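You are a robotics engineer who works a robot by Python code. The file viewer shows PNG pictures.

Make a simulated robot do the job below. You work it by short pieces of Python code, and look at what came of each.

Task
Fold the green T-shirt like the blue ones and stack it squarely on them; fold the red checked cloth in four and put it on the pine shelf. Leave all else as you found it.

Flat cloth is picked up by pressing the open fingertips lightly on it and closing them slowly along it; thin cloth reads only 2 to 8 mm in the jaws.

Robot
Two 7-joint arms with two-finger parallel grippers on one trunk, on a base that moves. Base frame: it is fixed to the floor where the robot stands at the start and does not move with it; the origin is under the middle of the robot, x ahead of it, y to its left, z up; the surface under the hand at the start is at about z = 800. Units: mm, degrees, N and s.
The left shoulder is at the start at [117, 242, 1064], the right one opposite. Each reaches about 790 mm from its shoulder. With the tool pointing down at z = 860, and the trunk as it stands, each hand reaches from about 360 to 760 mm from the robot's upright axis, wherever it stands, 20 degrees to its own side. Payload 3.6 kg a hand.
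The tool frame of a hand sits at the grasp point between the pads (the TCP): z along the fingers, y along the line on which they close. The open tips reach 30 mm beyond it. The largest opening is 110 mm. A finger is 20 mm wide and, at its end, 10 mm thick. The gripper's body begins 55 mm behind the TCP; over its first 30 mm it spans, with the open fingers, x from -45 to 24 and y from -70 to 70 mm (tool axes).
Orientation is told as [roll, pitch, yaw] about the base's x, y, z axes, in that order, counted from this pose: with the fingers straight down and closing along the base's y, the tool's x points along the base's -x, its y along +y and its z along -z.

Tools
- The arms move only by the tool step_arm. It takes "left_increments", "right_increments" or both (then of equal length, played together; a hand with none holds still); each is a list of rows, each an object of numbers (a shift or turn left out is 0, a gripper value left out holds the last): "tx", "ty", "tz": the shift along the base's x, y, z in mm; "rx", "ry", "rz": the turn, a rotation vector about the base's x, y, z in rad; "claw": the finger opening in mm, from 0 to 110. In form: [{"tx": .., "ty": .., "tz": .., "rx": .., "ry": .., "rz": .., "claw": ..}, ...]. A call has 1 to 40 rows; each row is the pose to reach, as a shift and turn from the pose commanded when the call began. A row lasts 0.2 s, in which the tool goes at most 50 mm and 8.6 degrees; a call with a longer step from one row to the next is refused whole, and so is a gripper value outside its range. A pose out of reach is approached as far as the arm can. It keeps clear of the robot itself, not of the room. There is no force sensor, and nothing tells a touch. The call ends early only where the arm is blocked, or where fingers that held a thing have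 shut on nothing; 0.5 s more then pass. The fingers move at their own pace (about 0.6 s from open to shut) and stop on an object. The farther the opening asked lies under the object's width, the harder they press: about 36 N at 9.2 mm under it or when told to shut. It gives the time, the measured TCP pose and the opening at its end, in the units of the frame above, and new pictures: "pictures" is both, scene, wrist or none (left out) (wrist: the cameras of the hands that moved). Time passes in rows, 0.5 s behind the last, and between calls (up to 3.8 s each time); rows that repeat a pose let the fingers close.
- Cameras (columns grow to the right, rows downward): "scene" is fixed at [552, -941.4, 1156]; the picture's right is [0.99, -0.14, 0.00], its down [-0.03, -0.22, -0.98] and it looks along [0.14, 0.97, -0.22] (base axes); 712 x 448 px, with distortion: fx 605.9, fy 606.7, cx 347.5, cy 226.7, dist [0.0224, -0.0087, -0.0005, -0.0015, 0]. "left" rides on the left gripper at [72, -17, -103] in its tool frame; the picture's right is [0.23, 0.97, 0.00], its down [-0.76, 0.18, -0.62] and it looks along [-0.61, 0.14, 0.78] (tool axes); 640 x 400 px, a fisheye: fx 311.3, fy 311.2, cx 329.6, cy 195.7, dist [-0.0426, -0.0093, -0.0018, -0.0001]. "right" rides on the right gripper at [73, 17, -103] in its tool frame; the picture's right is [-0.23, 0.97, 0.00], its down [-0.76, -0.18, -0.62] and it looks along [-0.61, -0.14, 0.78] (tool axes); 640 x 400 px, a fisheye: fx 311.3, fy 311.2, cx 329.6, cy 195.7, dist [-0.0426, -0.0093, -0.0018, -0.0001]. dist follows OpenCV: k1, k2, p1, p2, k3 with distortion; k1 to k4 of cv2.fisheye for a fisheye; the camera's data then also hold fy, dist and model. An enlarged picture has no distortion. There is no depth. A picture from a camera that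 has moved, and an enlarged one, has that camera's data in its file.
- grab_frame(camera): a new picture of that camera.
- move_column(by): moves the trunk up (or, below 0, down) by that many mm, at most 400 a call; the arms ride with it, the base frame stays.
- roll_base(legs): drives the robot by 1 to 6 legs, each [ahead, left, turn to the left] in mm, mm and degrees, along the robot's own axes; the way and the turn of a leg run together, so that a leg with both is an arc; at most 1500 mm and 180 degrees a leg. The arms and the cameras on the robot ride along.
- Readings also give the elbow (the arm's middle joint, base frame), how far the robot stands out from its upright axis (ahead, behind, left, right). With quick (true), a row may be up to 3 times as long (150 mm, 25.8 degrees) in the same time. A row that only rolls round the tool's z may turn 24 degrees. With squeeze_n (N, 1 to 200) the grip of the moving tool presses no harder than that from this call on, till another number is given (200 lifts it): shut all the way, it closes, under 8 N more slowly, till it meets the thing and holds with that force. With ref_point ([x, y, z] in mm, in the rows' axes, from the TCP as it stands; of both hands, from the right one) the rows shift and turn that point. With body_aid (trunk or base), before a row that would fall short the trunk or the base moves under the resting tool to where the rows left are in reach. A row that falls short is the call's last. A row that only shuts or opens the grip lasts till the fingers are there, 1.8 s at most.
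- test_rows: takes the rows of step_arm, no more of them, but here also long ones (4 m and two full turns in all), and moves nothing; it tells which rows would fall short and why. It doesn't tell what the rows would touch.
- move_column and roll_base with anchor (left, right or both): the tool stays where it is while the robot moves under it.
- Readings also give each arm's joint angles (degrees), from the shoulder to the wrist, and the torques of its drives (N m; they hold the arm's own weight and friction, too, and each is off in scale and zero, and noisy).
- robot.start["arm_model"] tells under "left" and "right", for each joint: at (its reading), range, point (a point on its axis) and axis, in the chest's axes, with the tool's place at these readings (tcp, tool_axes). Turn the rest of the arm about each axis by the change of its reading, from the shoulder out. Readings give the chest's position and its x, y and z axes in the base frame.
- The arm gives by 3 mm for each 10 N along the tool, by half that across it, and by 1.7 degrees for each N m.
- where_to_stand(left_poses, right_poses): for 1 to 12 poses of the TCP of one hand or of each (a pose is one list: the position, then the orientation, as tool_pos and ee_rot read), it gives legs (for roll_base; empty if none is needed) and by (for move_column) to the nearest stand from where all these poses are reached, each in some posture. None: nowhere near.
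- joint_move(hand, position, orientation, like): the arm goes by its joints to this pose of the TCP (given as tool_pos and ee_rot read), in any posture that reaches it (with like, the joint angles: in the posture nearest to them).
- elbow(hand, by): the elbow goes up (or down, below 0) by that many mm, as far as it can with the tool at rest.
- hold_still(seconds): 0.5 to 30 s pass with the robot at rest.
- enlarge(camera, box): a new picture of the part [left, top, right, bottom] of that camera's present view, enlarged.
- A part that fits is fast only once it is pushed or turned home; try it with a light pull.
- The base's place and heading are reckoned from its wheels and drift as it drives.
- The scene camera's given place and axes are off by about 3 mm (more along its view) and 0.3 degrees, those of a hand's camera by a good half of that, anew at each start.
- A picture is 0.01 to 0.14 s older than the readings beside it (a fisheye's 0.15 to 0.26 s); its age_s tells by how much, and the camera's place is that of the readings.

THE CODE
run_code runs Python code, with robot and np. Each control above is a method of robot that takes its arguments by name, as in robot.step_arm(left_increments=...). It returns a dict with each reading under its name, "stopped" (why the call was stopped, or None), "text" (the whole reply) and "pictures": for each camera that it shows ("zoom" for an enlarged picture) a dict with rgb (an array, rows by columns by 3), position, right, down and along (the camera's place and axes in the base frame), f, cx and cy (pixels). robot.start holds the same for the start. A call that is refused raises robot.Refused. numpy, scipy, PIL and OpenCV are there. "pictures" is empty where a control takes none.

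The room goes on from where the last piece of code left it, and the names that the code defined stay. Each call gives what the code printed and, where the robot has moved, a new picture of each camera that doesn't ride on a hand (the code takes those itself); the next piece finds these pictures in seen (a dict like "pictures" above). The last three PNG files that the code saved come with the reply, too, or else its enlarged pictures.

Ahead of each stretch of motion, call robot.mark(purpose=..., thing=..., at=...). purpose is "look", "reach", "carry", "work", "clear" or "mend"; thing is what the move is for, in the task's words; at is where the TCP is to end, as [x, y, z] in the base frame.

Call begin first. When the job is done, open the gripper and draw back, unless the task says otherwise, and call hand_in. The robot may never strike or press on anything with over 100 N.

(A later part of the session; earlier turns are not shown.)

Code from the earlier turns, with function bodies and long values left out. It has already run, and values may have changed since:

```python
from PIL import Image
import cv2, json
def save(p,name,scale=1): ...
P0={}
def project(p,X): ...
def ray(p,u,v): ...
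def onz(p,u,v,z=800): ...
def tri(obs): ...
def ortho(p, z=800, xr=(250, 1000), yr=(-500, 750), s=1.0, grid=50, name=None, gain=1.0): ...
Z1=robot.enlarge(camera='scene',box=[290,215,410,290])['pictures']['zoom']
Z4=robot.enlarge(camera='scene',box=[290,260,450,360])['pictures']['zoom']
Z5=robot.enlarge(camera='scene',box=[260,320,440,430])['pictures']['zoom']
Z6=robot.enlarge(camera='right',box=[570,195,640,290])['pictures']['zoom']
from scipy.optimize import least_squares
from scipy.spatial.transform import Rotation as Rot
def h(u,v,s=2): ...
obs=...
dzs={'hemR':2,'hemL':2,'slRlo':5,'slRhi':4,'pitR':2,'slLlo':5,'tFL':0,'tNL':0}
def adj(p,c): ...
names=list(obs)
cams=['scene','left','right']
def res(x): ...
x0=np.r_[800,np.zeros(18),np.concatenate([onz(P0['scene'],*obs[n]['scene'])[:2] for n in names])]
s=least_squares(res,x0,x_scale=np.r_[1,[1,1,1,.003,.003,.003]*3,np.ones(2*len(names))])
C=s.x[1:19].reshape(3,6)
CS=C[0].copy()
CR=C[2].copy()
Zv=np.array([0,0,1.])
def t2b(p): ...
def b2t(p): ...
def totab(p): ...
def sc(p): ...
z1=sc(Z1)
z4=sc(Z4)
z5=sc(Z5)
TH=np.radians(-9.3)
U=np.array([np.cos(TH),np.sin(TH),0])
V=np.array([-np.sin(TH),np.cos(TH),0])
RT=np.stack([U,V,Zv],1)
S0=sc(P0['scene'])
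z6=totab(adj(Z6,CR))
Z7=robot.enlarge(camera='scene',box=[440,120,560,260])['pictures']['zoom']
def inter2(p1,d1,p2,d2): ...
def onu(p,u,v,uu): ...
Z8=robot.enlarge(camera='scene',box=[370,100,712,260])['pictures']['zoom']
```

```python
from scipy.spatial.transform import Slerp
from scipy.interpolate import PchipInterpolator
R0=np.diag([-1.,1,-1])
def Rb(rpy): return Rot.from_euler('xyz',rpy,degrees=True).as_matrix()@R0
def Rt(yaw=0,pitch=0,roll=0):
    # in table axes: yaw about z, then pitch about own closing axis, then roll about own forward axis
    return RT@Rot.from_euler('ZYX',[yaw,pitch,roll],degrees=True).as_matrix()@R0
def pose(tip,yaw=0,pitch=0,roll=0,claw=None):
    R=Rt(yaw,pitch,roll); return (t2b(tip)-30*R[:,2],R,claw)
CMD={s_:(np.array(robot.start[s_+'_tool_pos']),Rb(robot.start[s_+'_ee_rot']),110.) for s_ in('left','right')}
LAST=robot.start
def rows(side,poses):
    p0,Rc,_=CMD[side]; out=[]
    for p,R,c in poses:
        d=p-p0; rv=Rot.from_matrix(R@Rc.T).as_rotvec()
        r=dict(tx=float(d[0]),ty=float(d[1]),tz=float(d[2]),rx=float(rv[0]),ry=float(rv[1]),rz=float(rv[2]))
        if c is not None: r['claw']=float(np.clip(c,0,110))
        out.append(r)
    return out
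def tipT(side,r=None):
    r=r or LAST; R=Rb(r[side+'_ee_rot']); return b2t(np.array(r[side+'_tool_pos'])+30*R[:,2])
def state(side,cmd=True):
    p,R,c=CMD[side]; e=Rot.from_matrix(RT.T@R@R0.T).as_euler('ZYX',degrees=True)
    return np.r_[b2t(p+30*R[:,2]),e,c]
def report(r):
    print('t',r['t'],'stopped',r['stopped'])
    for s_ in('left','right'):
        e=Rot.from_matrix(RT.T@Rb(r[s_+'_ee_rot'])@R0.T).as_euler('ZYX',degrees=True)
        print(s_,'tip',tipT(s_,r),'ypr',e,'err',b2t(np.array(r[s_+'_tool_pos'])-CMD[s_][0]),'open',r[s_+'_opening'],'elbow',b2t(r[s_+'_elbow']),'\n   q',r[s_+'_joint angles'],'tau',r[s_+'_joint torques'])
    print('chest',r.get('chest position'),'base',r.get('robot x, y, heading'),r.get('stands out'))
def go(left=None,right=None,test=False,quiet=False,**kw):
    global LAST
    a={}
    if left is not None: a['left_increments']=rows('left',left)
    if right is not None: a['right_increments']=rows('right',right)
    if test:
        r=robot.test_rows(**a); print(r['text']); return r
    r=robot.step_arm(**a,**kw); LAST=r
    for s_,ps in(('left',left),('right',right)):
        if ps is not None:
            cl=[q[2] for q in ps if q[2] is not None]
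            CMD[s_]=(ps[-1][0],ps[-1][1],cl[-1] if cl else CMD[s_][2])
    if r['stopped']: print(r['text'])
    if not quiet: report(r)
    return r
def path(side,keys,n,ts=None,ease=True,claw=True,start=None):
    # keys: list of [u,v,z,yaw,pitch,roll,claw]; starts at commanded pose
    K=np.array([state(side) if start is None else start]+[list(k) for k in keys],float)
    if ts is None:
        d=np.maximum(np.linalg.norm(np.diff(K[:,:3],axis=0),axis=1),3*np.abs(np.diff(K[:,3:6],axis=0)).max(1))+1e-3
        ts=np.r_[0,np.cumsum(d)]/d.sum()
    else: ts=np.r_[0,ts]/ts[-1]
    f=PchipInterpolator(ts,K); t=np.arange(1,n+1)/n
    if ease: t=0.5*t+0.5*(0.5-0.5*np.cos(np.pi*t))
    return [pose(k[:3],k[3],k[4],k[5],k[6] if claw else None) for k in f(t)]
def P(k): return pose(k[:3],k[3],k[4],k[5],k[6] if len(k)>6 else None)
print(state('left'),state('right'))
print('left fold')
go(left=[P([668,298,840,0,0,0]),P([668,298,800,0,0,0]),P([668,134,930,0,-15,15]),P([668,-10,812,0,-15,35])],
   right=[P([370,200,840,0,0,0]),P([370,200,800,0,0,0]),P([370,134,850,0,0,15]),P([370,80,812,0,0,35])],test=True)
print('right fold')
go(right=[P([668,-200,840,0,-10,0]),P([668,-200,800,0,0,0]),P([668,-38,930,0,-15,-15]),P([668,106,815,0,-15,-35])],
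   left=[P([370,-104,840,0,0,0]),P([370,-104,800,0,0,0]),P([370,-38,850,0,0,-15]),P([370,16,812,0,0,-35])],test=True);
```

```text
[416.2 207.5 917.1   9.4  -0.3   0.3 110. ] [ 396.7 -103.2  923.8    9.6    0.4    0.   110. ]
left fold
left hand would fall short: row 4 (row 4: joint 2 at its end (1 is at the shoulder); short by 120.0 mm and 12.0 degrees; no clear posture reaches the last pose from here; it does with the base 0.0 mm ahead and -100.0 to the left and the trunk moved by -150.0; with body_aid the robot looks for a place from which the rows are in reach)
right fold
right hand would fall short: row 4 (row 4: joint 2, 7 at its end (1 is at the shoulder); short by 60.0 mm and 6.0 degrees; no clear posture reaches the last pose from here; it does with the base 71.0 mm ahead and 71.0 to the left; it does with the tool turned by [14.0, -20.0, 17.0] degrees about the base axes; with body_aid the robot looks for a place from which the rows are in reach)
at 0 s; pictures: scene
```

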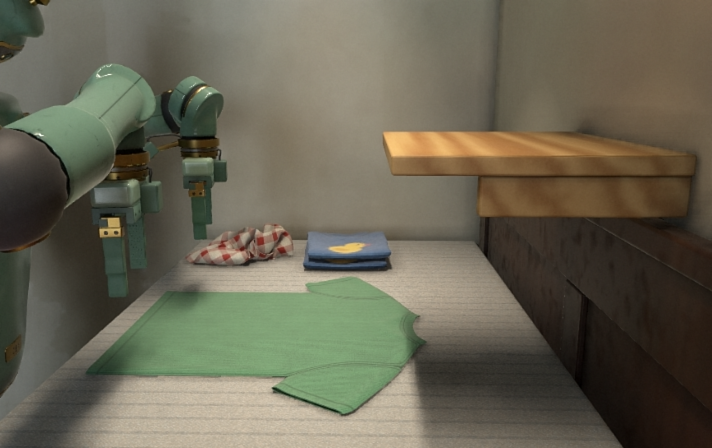

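```python
AM=robot.start['arm_model']
def fk(side,q,chest=None):
    m=AM[side]; R=np.eye(3); t=np.zeros(3); pts=[]; axs=[]
    for i in range(7):
        a=np.array(m['axis'][i]);p=np.array(m['point'][i])
        pts.append(R@p+t); axs.append(R@a)
        Ri=cv2.Rodrigues(a/np.linalg.norm(a)*np.radians(q[i]-m['at'][i]))[0]
        t=R@(p-Ri@p)+t; R=R@Ri
    tcp=R@np.array(m['tcp'])+t; Rtool=R@np.array(m['tool_axes']).T
    cp,cR=chest if chest is not None else getchest()
    return cR@tcp+cp,cR@Rtool,np.array(pts)@cR.T+cp,np.array(axs)@cR.T
def getchest(r=None):
    r=r or LAST; return np.array(r['chest position']),np.array(r['chest axes']).T
def ik(side,p,R,q0,chest=None,it=60,elb=None):
    q=np.array(q0,float); rg=np.array(AM[side]['range']); lo=rg[:,0]+2; hi=rg[:,1]-2
    for _ in range(it):
        t,Rr,pts,axs=fk(side,q,chest)
        e=np.r_[p-t,200*Rot.from_matrix(R@Rr.T).as_rotvec()]
        if np.linalg.norm(e)<0.3: break
        J=np.vstack([np.cross(axs,t-pts).T,200*axs.T])
        if np.linalg.norm(e)>60: e=e*60/np.linalg.norm(e)
        free=np.ones(7,bool)
        for k in range(3):
            Jf=J*free; dq=np.degrees(Jf.T@np.linalg.solve(Jf@Jf.T+200*np.eye(6),e))
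            b=((q<=lo)&(dq<0))|((q>=hi)&(dq>0))
            if not b.any(): break
            free&=~b
        q=np.clip(q+dq,lo,hi)
    t,Rr,pts,axs=fk(side,q,chest)
    e=np.r_[p-t,200*Rot.from_matrix(R@Rr.T).as_rotvec()]
    return q,np.linalg.norm(e),pts
def sim(side,poses,q=None,chest=None,v=True):
    q=np.array(LAST[side+'_joint angles']) if q is None else q; out=[]
    for p,R,c in poses:
        q,e,pts=ik(side,p,R,q,chest); out.append(e)
        if v: print(' ',b2t(p+30*R[:,2]),'e %.1f'%e,q.round(),'elb',b2t(pts[3]).round(),'wr',b2t(pts[5]).round())
    return q,max(out)
print(fk('left',LAST['left_joint angles'])[0])
for pit in(0,-15,-30):
  for ro in (0,10,20,30):
    a=sim('left',[P([668,298,800,0,0,0]),P([668,134,930,0,pit,ro/2]),P([668,-10,812,0,pit,ro])],v=False)
    b=sim('right',[P([668,-200,800,0,0,0]),P([668,-38,930,0,pit,-ro/2]),P([668,106,812,0,pit,-ro])],v=False)
    print(pit,ro,a[0].round(),round(a[1]),b[0].round(),round(b[1]))
sim('right',[P([370,200,840,0,0,0]),P([370,200,800,0,0,0]),P([370,134,850,0,0,15]),P([370,80,812,0,0,35])])
sim('left',[P([370,-104,840,0,0,0]),P([370,-104,800,0,0,0]),P([370,-38,850,0,0,-15]),P([370,16,812,0,0,-35])])
for h_,ps in(('left',[[668,298,800,0,0,0],[668,-10,812,0,-15,30]]),):
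    L=[list(map(float,np.r_[P(k)[0],Rot.from_matrix(P(k)[1]@R0.T).as_euler('xyz',degrees=True)])) for k in ps]
    print(robot.where_to_stand(left_poses=L)['text'])
```

```text
[443.6 137.7 947.8]
0 0 [106. -21. -64.   4.  90. -93.  45.] 147 [ 106.  -16. -117.   16.  -94.   99. -170.] 5
0 10 [106. -21. -61.   4.  78. -97.  52.] 186 [ 107.  -21. -129.   14.  -91.  102. -170.] 20
0 20 [  98.  -21.  -82.   34.   98. -111.   80.] 71 [ 104.  -21. -106.   16. -126.  111. -170.] 37
0 30 [  97.  -21.  -80.   37.   92. -119.   87.] 91 [ 103.  -21. -103.   21. -140.  117. -170.] 55
-15 0 [101. -21. -90.  31. 102. -90.  70.] 4 [ 103.   -0.  -93.   54. -133.   95. -143.] 0
-15 10 [100. -21. -90.  36.  97. -96.  80.] 22 [ 104.  -11.  -99.   39. -134.  102. -150.] 0
-15 20 [  97.  -21.  -84.   40.   88. -108.   88.] 43 [ 100.  -21.  -90.   22. -154.  112. -161.] 9
-15 30 [  93.  -21.  -81.   42.   85. -123.   97.] 73 [  99.  -21.  -92.   26. -162.  118. -162.] 31
-30 0 [ 95. -11. -85.  58.  77. -89.  88.] 0 [ 102.    4.  -96.   71. -149.   92. -126.] 0
-30 10 [ 97. -19. -90.  46.  80. -95.  91.] 0 [ 104.   -4. -101.   60. -148.  100. -129.] 0
-30 20 [  91.  -21.  -79.   43.   68. -109.   97.] 35 [ 104.  -14. -107.   44. -147.  106. -136.] 0
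-30 30 [  88.  -21.  -80.   37.   72. -125.  107.] 119 [  99.  -21. -101.   32. -162.  115. -146.] 13
  [370. 200. 840.] e 0.0 [ 101.  -12.  -86.   88. -134.  117. -110.] elb [ 435.  -81. 1038.] wr [ 370.  200. 1060.]
  [370. 200. 800.] e 0.0 [  96.  -11.  -89.   88. -137.  113. -109.] elb [ 432.  -83. 1013.] wr [ 370.  200. 1020.]
  [370. 134. 850.] e 0.0 [  93.    9.  -79.  116. -139.  109. -101.] elb [ 460. -191. 1000.] wr [ 370.   77. 1062.]
  [370.  80. 812.] e 0.3 [  73.   33.  -74.  135. -146.   87. -101.] elb [ 413. -323.  919.] wr [370. -46. 992.]
  [ 370. -104.  840.] e 0.0 [ 109.  -17.  -93.   90.  126. -104.  131.] elb [ 381.  185. 1079.] wr [ 370. -104. 1060.]
  [ 370. -104.  800.] e 0.0 [ 104.  -18.  -97.   89.  120. -101.  129.] elb [ 381.  184. 1051.] wr [ 370. -104. 1020.]
  [370. -38. 850.] e 0.0 [102.   5. -88. 114. 114. -94. 127.] elb [ 385.  308. 1047.] wr [ 370.   19. 1063.]
  [370.  16. 812.] e 0.0 [ 81.  29. -80. 126.  96. -78. 106.] elb [316. 423. 948.] wr [370. 142. 992.]
legs: [[0.0, 0.0, -30.0]]
by: -100.0
at 0 s; pictures: scene
```

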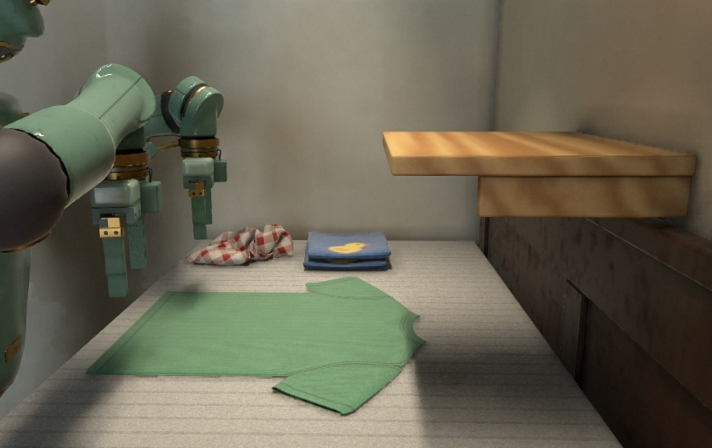

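```python
L=path('left',[[560,275,900,3,-2,0,60],[667,298,830,0,-2,0,42]],11)
Rr=path('right',[[385,90,890,3,0,0,60],[370,201,830,0,0,0,36]],11)
go(left=L,right=Rr,test=True)
robot.mark(purpose='reach',thing='green T-shirt',at=list(map(float,L[-1][0])))
r=go(left=L,right=Rr)
def cam(c):
    p=robot.grab_frame(camera=c)['pictures'][c]
    return sc(p) if c=='scene' else totab(p)
A1={c:cam(c) for c in('left','right')}
save(A1['left'],'l.png',1.5);save(A1['right'],'r.png',1.5)
a=ortho(A1['left'],z=803,xr=(560,760),yr=(180,400),s=3,grid=20);b=ortho(A1['right'],z=803,xr=(280,480),yr=(90,310),s=3,grid=20,gain=1.5)
Image.fromarray(np.hstack([a,b])).save('o.png')
```

```text
every row is in reach
t 2.8 stopped None
left tip [666.6 298.  829.7] ypr [ 0.  -1.8  0. ] err [-0.3 -0.  -0.3] open 42.0 elbow [ 374.3  351.1 1042.1] 
   q [100.5, 13.4, -78.0, 39.9, 114.0, -111.0, 52.4] tau [12.69, 0.35, 3.95, 0.9, -0.06, 0.2, 0.01]
right tip [369.7 200.9 830.6] ypr [ 0.3 -0.2 -0.2] err [-0.4 -0.   0.6] open 36.0 elbow [ 433.6  -80.  1034. ] 
   q [99.6, -11.8, -86.9, 88.0, -134.9, 115.7, -110.0] tau [12.93, -0.75, 5.68, 0.3, -0.15, -0.24, 0.03]
chest [98.4, 0.2, 1069.3] base [-2.4, -1.8, -0.3] [760.0, 270.0, 360.0, 300.0]
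at 3 s; pictures: scene, l.png, r.png, o.png
```

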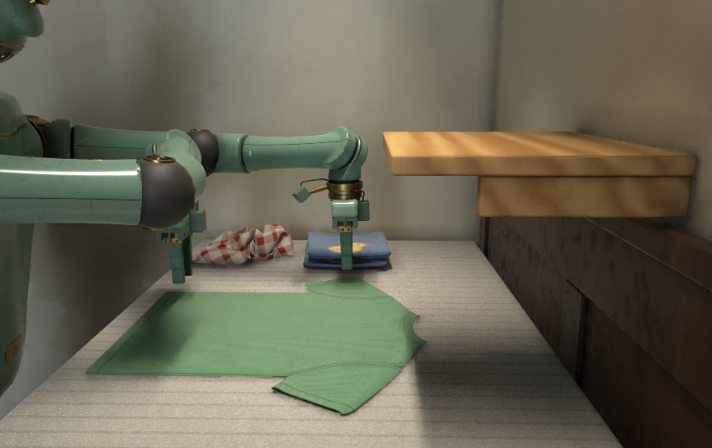

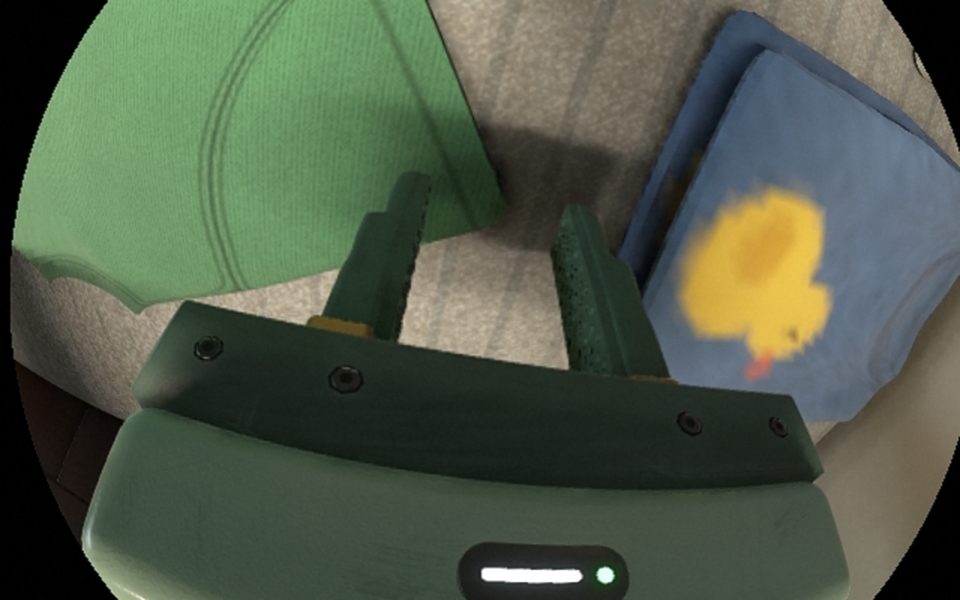

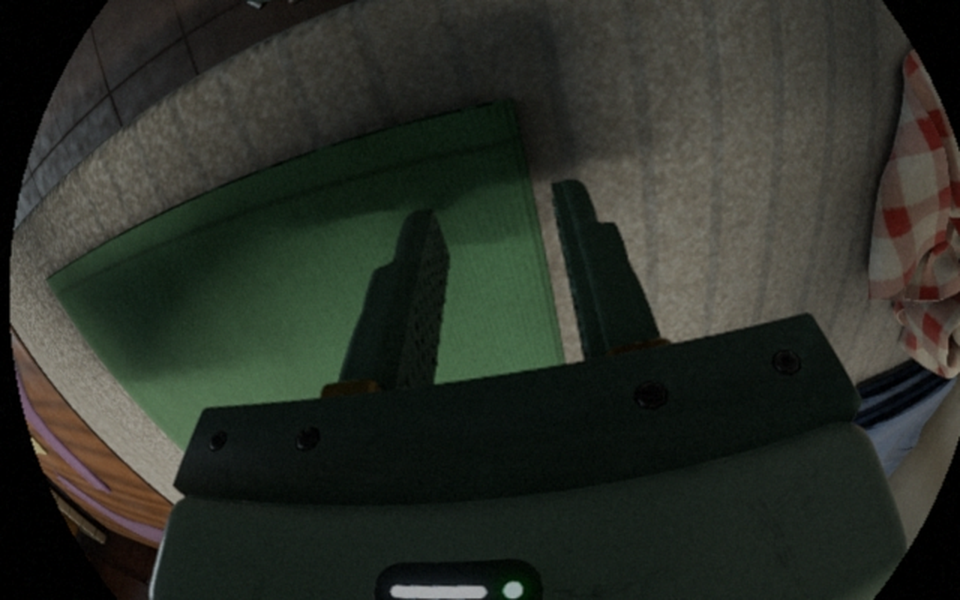

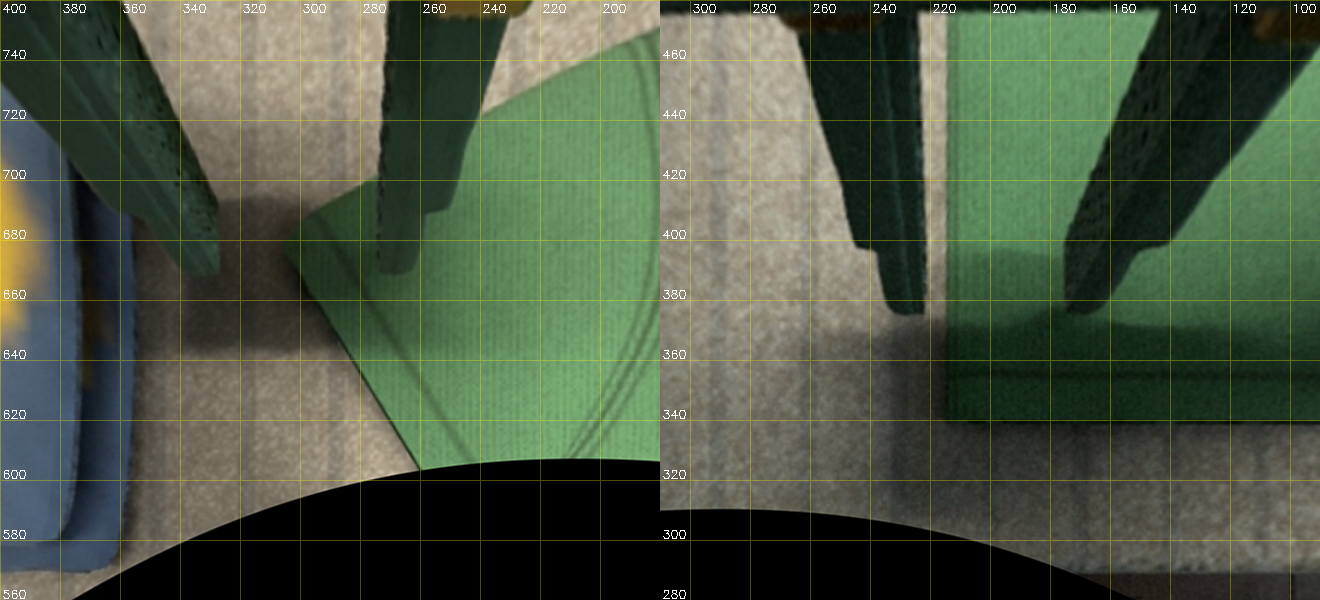

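```python
L=path('left',[[672,290,812,0,-1,0,36],[672,289,801,0,-1,0,36]],5)
Rr=path('right',[[370,200,812,0,0,0,32],[370,200,801,0,0,0,32]],5)
robot.mark(purpose='reach',thing='green T-shirt',at=list(map(float,L[-1][0])))
r=go(left=L,right=Rr)
def zoom(c,box):
    p=robot.enlarge(camera=c,box=[int(b) for b in box])['pictures']['zoom']
    return sc(p) if c=='scene' else totab(p)
def zat(X,w=60):
    u,v=project(S0,X); hh=w*448/712
    u=np.clip(u,w,712-w); v=np.clip(v,hh,448-hh)
    return zoom('scene',[u-w,v-hh,u+w,v+hh])
def tile(ps,name,cols=2,gain=None):
    ims=[p['rgb'] if isinstance(p,dict) else p for p in ps]
    if gain: ims=[np.clip(i*g,0,255).astype(np.uint8) for i,g in zip(ims,gain)]
    H=max(i.shape[0] for i in ims);W=max(i.shape[1] for i in ims)
    out=np.zeros((H*((len(ims)+cols-1)//cols),W*cols,3),np.uint8)
    for k,i in enumerate(ims): out[k//cols*H:k//cols*H+i.shape[0],k%cols*W:k%cols*W+i.shape[1]]=i
    Image.fromarray(out).save(name)
def look(name='o.png'):
    a=[zoom('left',[220,40,440,200]),zoom('right',[220,40,440,200]),zat(tipT('left')+[0,0,10]),zat(tipT('right')+[0,0,10])]
    tile(a,name,gain=[1.1,1.6,1.1,1.1]); return a
a=look()
```

```text
t 4.2 stopped None
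left tip [671.3 288.8 802.6] ypr [-0.  -1.3 -0.1] err [-0.8 -0.1  1.6] open 36.0 elbow [ 380.1  328.7 1030.8] 
   q [98.4, 9.2, -77.9, 32.7, 110.9, -107.3, 47.7] tau [11.72, -0.59, 2.55, 1.4, 0.11, 0.25, 0.03]
right tip [369.7 200.4 803.5] ypr [ 0.3 -0.3 -0.2] err [-0.4  0.5  2.5] open 33.0 elbow [ 431.7  -81.3 1018. ] 
   q [96.8, -11.7, -89.4, 87.6, -136.1, 112.8, -108.9] tau [11.12, -2.52, 3.98, 0.32, 0.32, -0.11, -0.04]
chest [97.9, 0.0, 1069.4] base [-2.4, -1.8, -0.3] [760.0, 270.0, 330.0, 300.0]
at 4 s; pictures: scene, o.png
```

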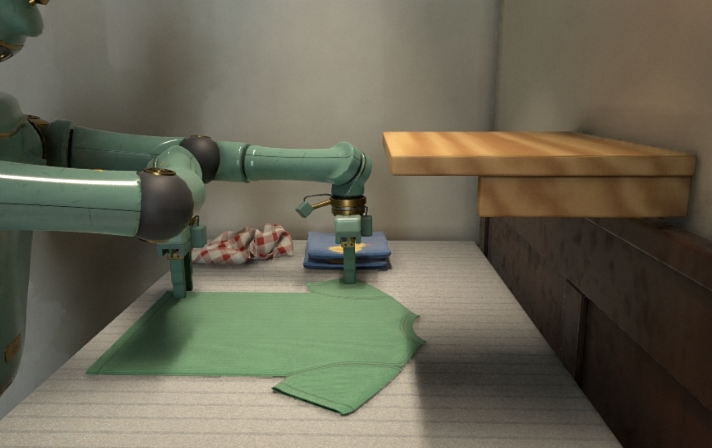

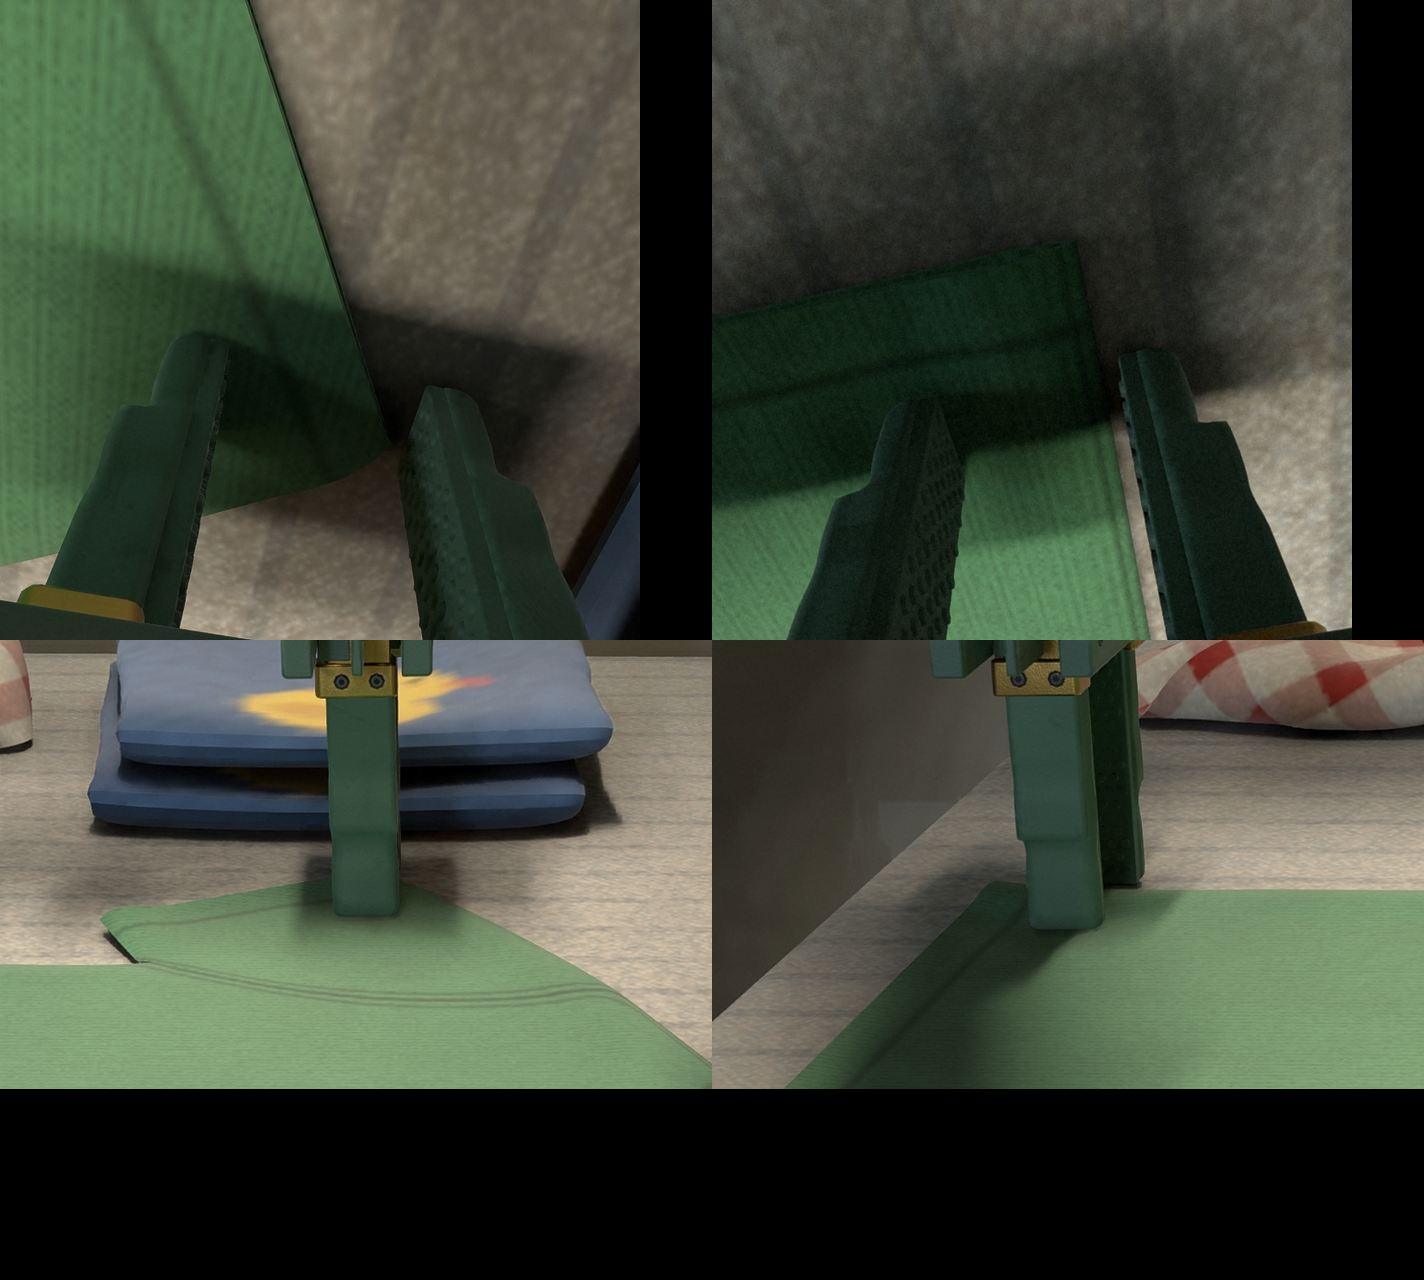

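```python
def pinch(side,shift,n=7,dz=0,end=0,hold=1):
    k=state(side); c0=k[6]; out=[]
    for i in range(1,n+1):
        t=i/n; kk=k.copy(); kk[:3]+=np.array(shift)*t; kk[2]+=dz*t; kk[6]=c0+(end-c0)*t; out.append(P(kk))
    return out+[out[-1]]*hold
L=pinch('left',[0,-14,0]);Rr=pinch('right',[0,-12,0])
robot.mark(purpose='reach',thing='green T-shirt',at=list(map(float,L[-1][0])))
r=go(left=L,right=Rr)
def look(name='o.png'):
    f=lambda p:cv2.resize(p['rgb'],(560,560),interpolation=cv2.INTER_AREA)[:449] if p['rgb'].shape[0]==640 else p['rgb']
    a=[zoom('left',[220,40,440,200]),zoom('right',[220,40,440,200]),zat(tipT('left')+[0,0,10]),zat(tipT('right')+[0,0,10])]
    tile([f(p) for p in a],name,gain=[1.1,1.8,1.1,1.1]); return a
a=look()
```

```text
t 5.9 stopped None
left tip [671.5 276.1 802.6] ypr [-0.1 -1.1 -0.1] err [-0.6  1.1  1.6] open 3.2 elbow [ 381.2  320.8 1030.9] 
   q [98.5, 7.7, -77.8, 32.5, 110.9, -107.8, 49.1] tau [11.4, -0.87, 2.51, 1.62, 0.22, 0.35, 0.11]
right tip [369.6 189.8 803.9] ypr [ 0.  -0.1  0.4] err [-0.5  1.6  2.9] open 2.2 elbow [ 437.9  -93.7 1015.9] 
   q [96.6, -9.2, -89.1, 91.1, -136.2, 112.6, -107.5] tau [10.98, -0.31, 3.54, 0.77, 0.27, 0.49, -0.02]
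chest [98.2, 0.5, 1069.1] base [-2.4, -1.8, -0.3] [760.0, 270.0, 330.0, 300.0]
at 6 s; pictures: scene, o.png
```

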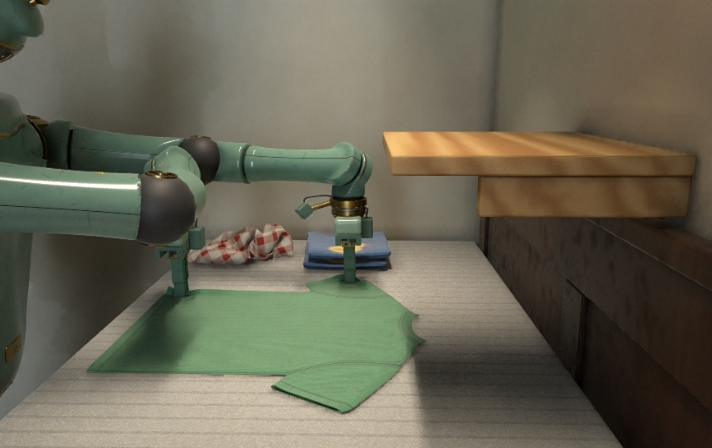

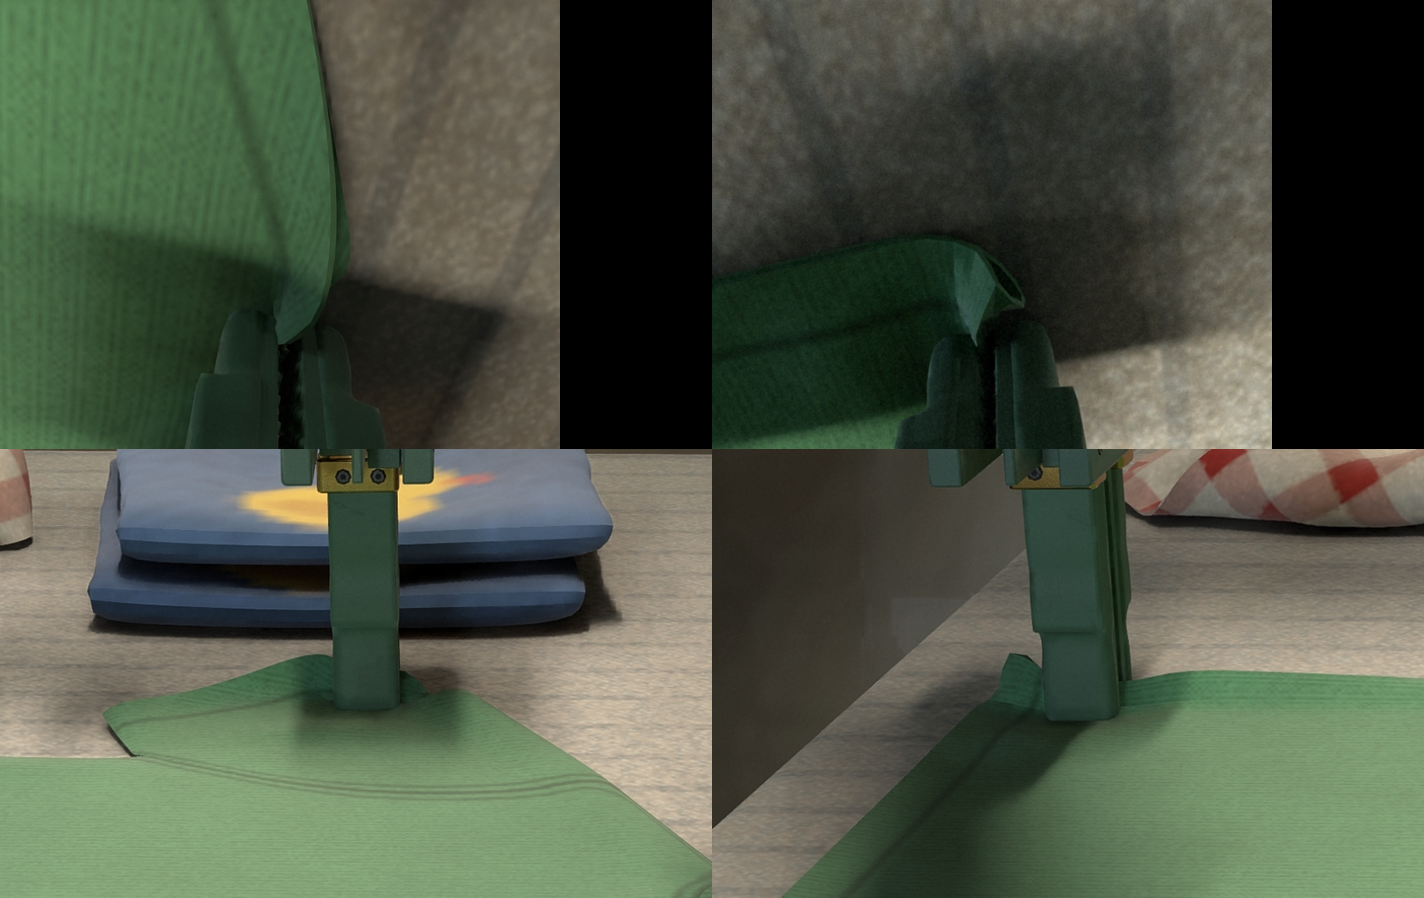

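```python
def arc(u,v0,v1,z0,z1,k,p0,p1,r1,ths,u1=None):
    out=[]; vf=(v0+v1)/2; r=(v0-v1)/2; u1=u if u1 is None else u1
    for th in ths:
        t=th/180; s_=np.sin(np.radians(th))
        out.append(P([u+(u1-u)*t,vf+r*np.cos(np.radians(th)),z0+(z1-z0)*t+k*abs(r)*s_,0,p0+(p1-p0)*min(1,t*1.15),r1*t,0]))
    return out
ths=[4,12,23,36,50,64,78,90,100]
aL=lambda ths:arc(672,275,6,802,812,0.80,-1,-28,10,ths)
aR=lambda ths:arc(370,188,95,803,811,0.85,0,0,30,ths)
go(left=aL(ths+[120,140,160,180]),right=aR(ths+[120,140,160,180]),test=True)
robot.mark(purpose='work',thing='green T-shirt',at=list(map(float,aL([180])[0][0])))
r=go(left=aL(ths),right=aR(ths))
Z=zoom('scene',[80,160,450,420]); save(Z,'z.png',1.7)
A={c:cam(c) for c in('left','right')}; tile([A['left'],A['right']],'o.png',gain=[1,1.5])
```

```text
every row is in reach
t 8.4 stopped None
left tip [671.6 117.1 914. ] ypr [ -0.1 -18.4   5.5] err [-0.5 -0.   0.4] open 3.2 elbow [ 387.7  286.2 1081.2] 
   q [108.2, 1.4, -81.5, 58.4, 105.5, -109.4, 82.4] tau [11.96, -0.34, 5.37, -0.13, -0.28, 0.14, 0.0]
right tip [369.6 133.8 846.8] ypr [-0.2  0.2 16.3] err [-0.3  0.6  0.5] open 2.2 elbow [ 459.9 -196.3  995.2] 
   q [92.2, 10.0, -79.2, 117.5, -139.2, 107.4, -100.2] tau [13.45, -1.73, 5.76, 0.28, -0.11, -0.33, -0.08]
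chest [98.9, 0.3, 1068.9] base [-2.4, -1.8, -0.3] [700.0, 270.0, 300.0, 330.0]
at 10 s; pictures: scene, z.png, o.png
```

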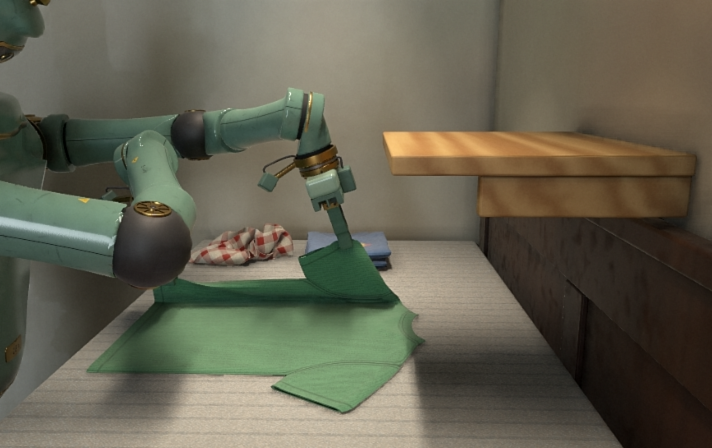

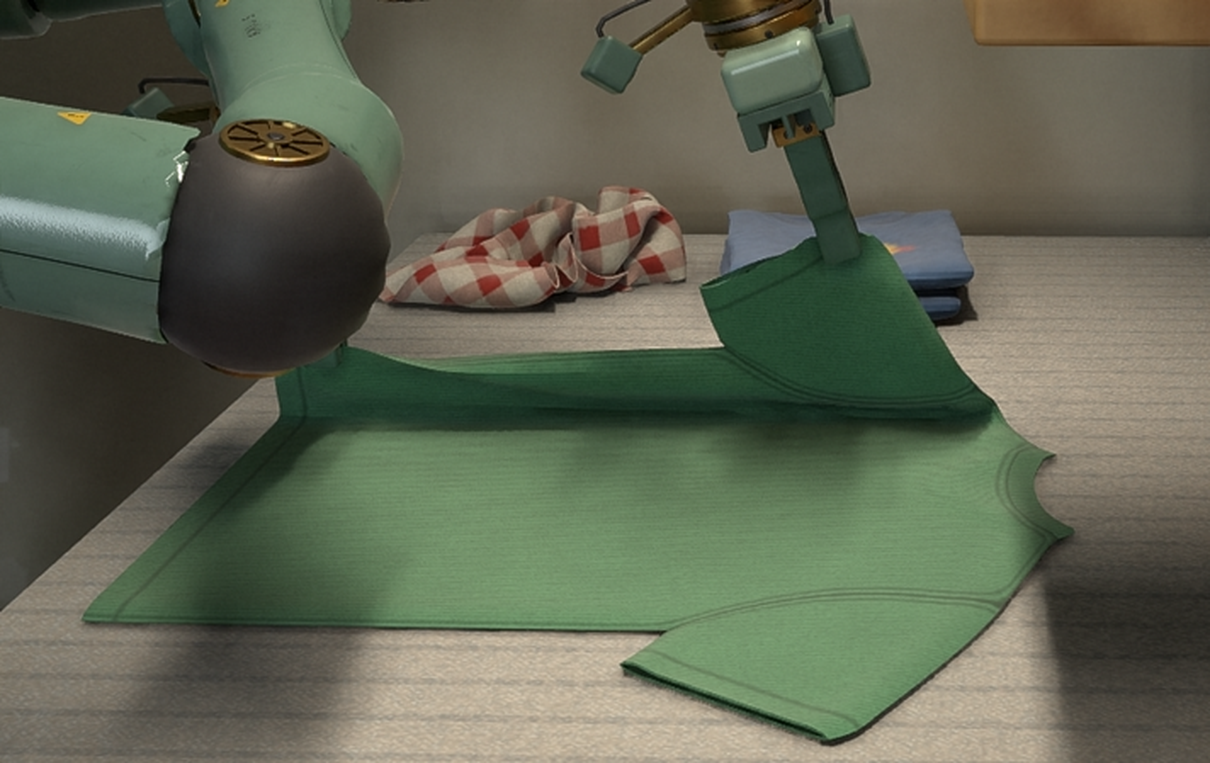

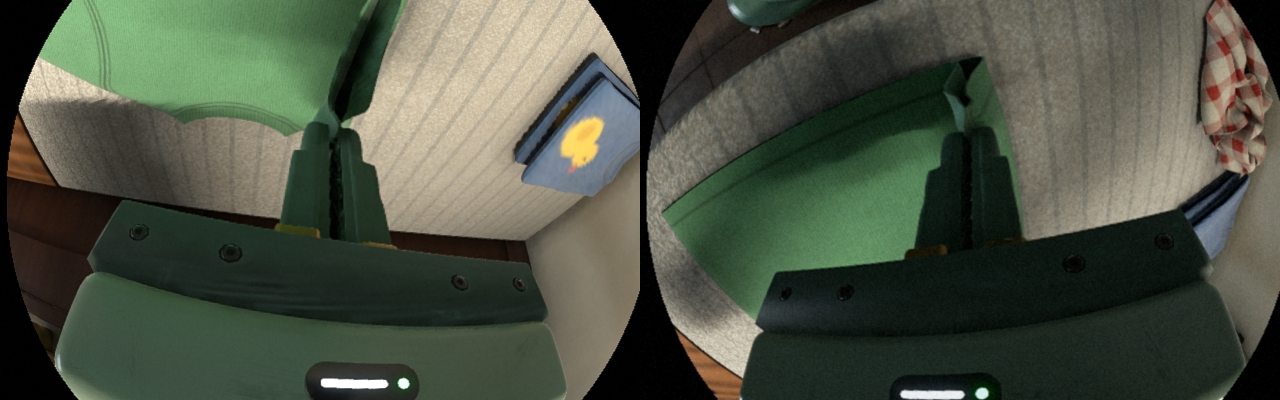

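```python
ths=[112,125,138,150,161,171,180]
L=aL(ths);Rr=aR(ths)
L=[(p+t2b([5*(i+1)/7,0,0]),R,c) for i,(p,R,c) in enumerate(L)]
Rr=[(p+t2b([-2*(i+1)/7,0,0]),R,c) for i,(p,R,c) in enumerate(Rr)]
r=go(left=L,right=Rr)
Z=zoom('scene',[80,160,450,420]); save(Z,'z.png',1.7)
A2={c:cam(c) for c in('left','right','scene')}; tile([A2['left'],A2['right']],'o.png',gain=[1,1.5])
tile([ortho(A2[c],z=805,xr=(300,830),yr=(-230,260),s=1.2,gain=g) for c,g in(('scene',1),('right',1.6))],'o2.png')
```

```text
t 11.3 stopped None
left tip [676.7   5.7 812.2] ypr [  0.1 -28.   10.2] err [-0.3 -0.5  0.2] open 3.2 elbow [ 377.3  177.3 1031. ] 
   q [99.2, -18.8, -92.9, 42.8, 84.9, -92.6, 87.4] tau [10.92, -0.89, 4.0, 0.38, -0.18, 0.01, 0.1]
right tip [367.8  94.2 812. ] ypr [ 0.  0. 30.] err [-0.2 -0.8  1. ] open 2.0 elbow [ 429.7 -289.3  930.9] 
   q [77.2, 26.4, -76.5, 131.3, -146.7, 93.0, -99.7] tau [11.55, -0.39, 5.05, 1.99, -0.15, -0.57, -0.05]
chest [98.4, -0.3, 1070.1] base [-2.4, -1.8, -0.3] [680.0, 270.0, 310.0, 420.0]
at 11 s; pictures: scene, z.png, o.png, o2.png
```

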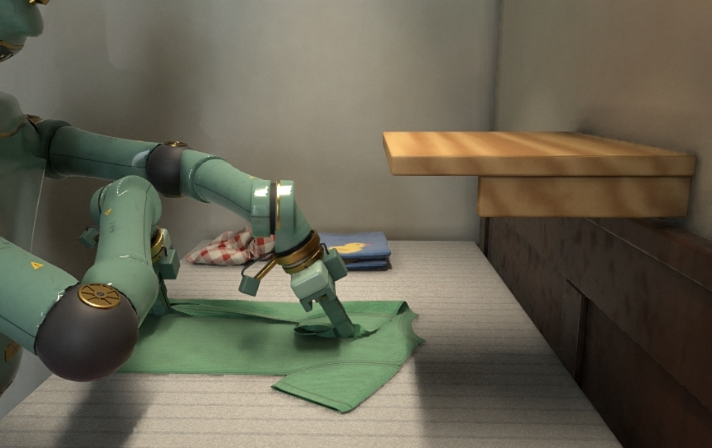

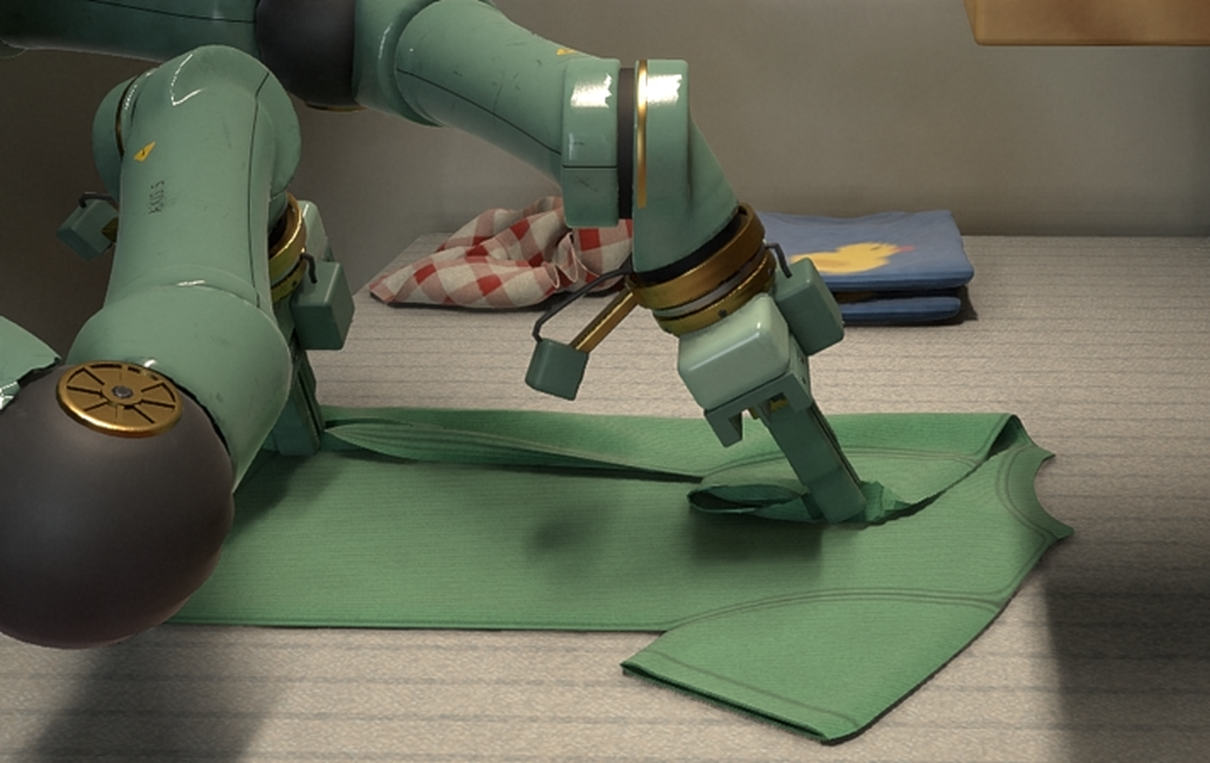

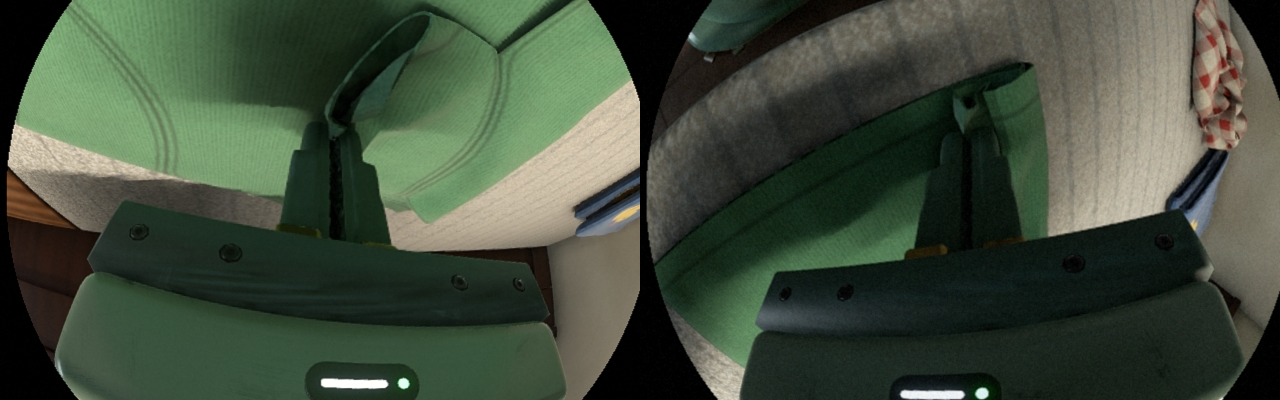

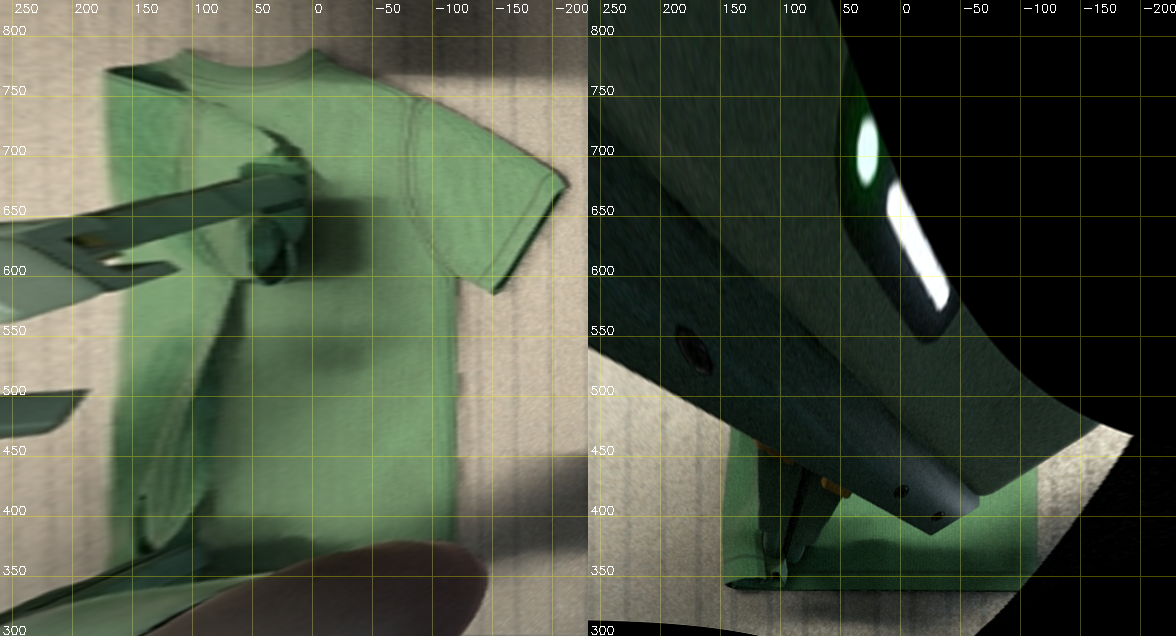

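```python
tile([ortho(A2['left'],z=808,xr=(560,830),yr=(-130,200),s=2.2,grid=20),ortho(A2['right'],z=806,xr=(300,570),yr=(-130,200),s=2.2,grid=20,gain=1.7)],'o2.png')
tile([ortho(A1['left'],z=836,xr=(540,800),yr=(330,640),s=2.2,grid=20),ortho(A['left'],z=836,xr=(540,800),yr=(330,640),s=2.2,grid=20)],'o3.png')
```

```text
at 11 s; pictures: o2.png, o3.png
```

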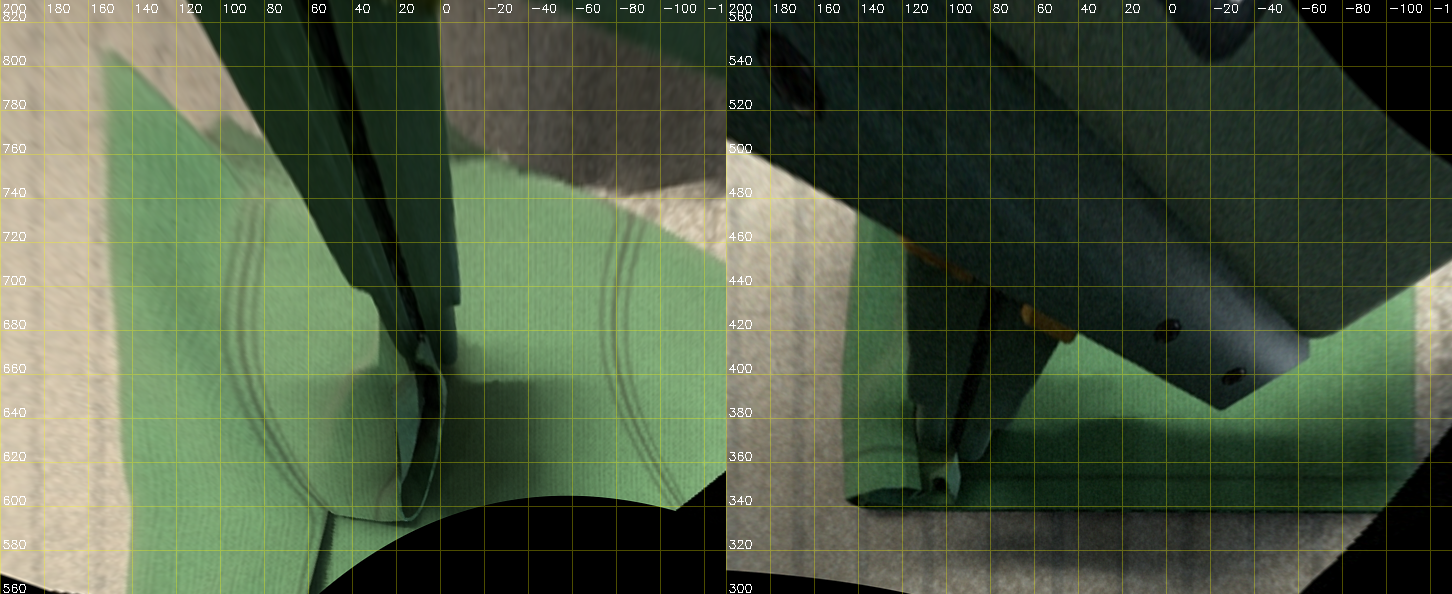

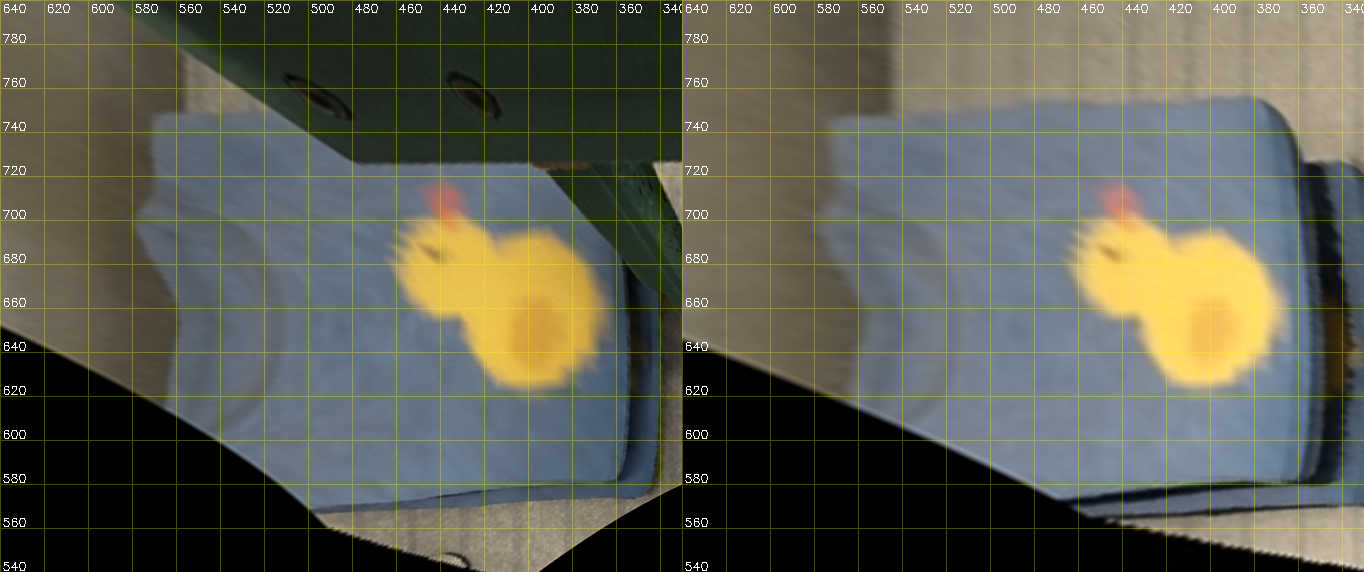

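```python
L=[P(k) for k in [[677,3,813,0,-28,10,0],[677,0,813,0,-29,10,0],[677,-2,813,0,-30,9,10],[677,-8,814,0,-31,7,22],[677,-18,817,0,-32,4,30],[675,-28,826,0,-32,1,34],[668,-30,845,0,-31,0,34],[650,-18,872,0,-27,0,34],[625,10,895,0,-21,0,34],[600,35,905,0,-16,0,34]]]
Rr=[P(k) for k in [[368,88,812,0,0,30,0],[368,82,812,0,0,30,0],[368,79,813,0,0,30,10],[368,72,816,0,0,28,22],[368,60,819,0,0,25,30],[368,45,826,0,0,21,34],[368,22,845,0,0,15,34],[370,-10,870,0,0,9,34],[375,-45,890,0,0,4,34],[385,-80,900,0,0,0,34]]]
go(left=L,right=Rr,test=True)
robot.mark(purpose='clear',thing='green T-shirt',at=list(map(float,L[-1][0])))
r=go(left=L,right=Rr)
Z=zoom('scene',[80,160,450,420]); save(Z,'z.png',1.7)
A3={c:cam(c) for c in('left','right','scene')}
tile([ortho(A3[c],z=805,xr=(300,830),yr=(-230,200),s=1.2,gain=g) for c,g in(('scene',1),('left',1),('right',1.6))],'o2.png',cols=3)
```

```text
every row is in reach
t 13.9 stopped None
left tip [600.3  35.5 905.7] ypr [  0.  -16.2  -0.4] err [0.2 0.7 0.7] open 34.5 elbow [ 388.6  282.5 1086.1] 
   q [109.2, 0.6, -84.7, 74.0, 111.8, -107.6, 98.1] tau [11.4, -0.14, 6.56, -0.3, -0.11, 0.09, 0.01]
right tip [384.6 -79.7 900.4] ypr [0.  0.  0.2] err [-0.4  0.2  0.4] open 34.0 elbow [ 434.  -360.5 1068. ] 
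   q [105.0, 41.2, -76.0, 137.2, -123.4, 123.5, -117.0] tau [11.02, -0.01, 4.83, -1.25, 0.02, -0.19, -0.06]
chest [98.6, -0.1, 1069.7] base [-2.4, -1.8, -0.3] [620.0, 270.0, 300.0, 500.0]
at 14 s; pictures: scene, z.png, o2.png
```

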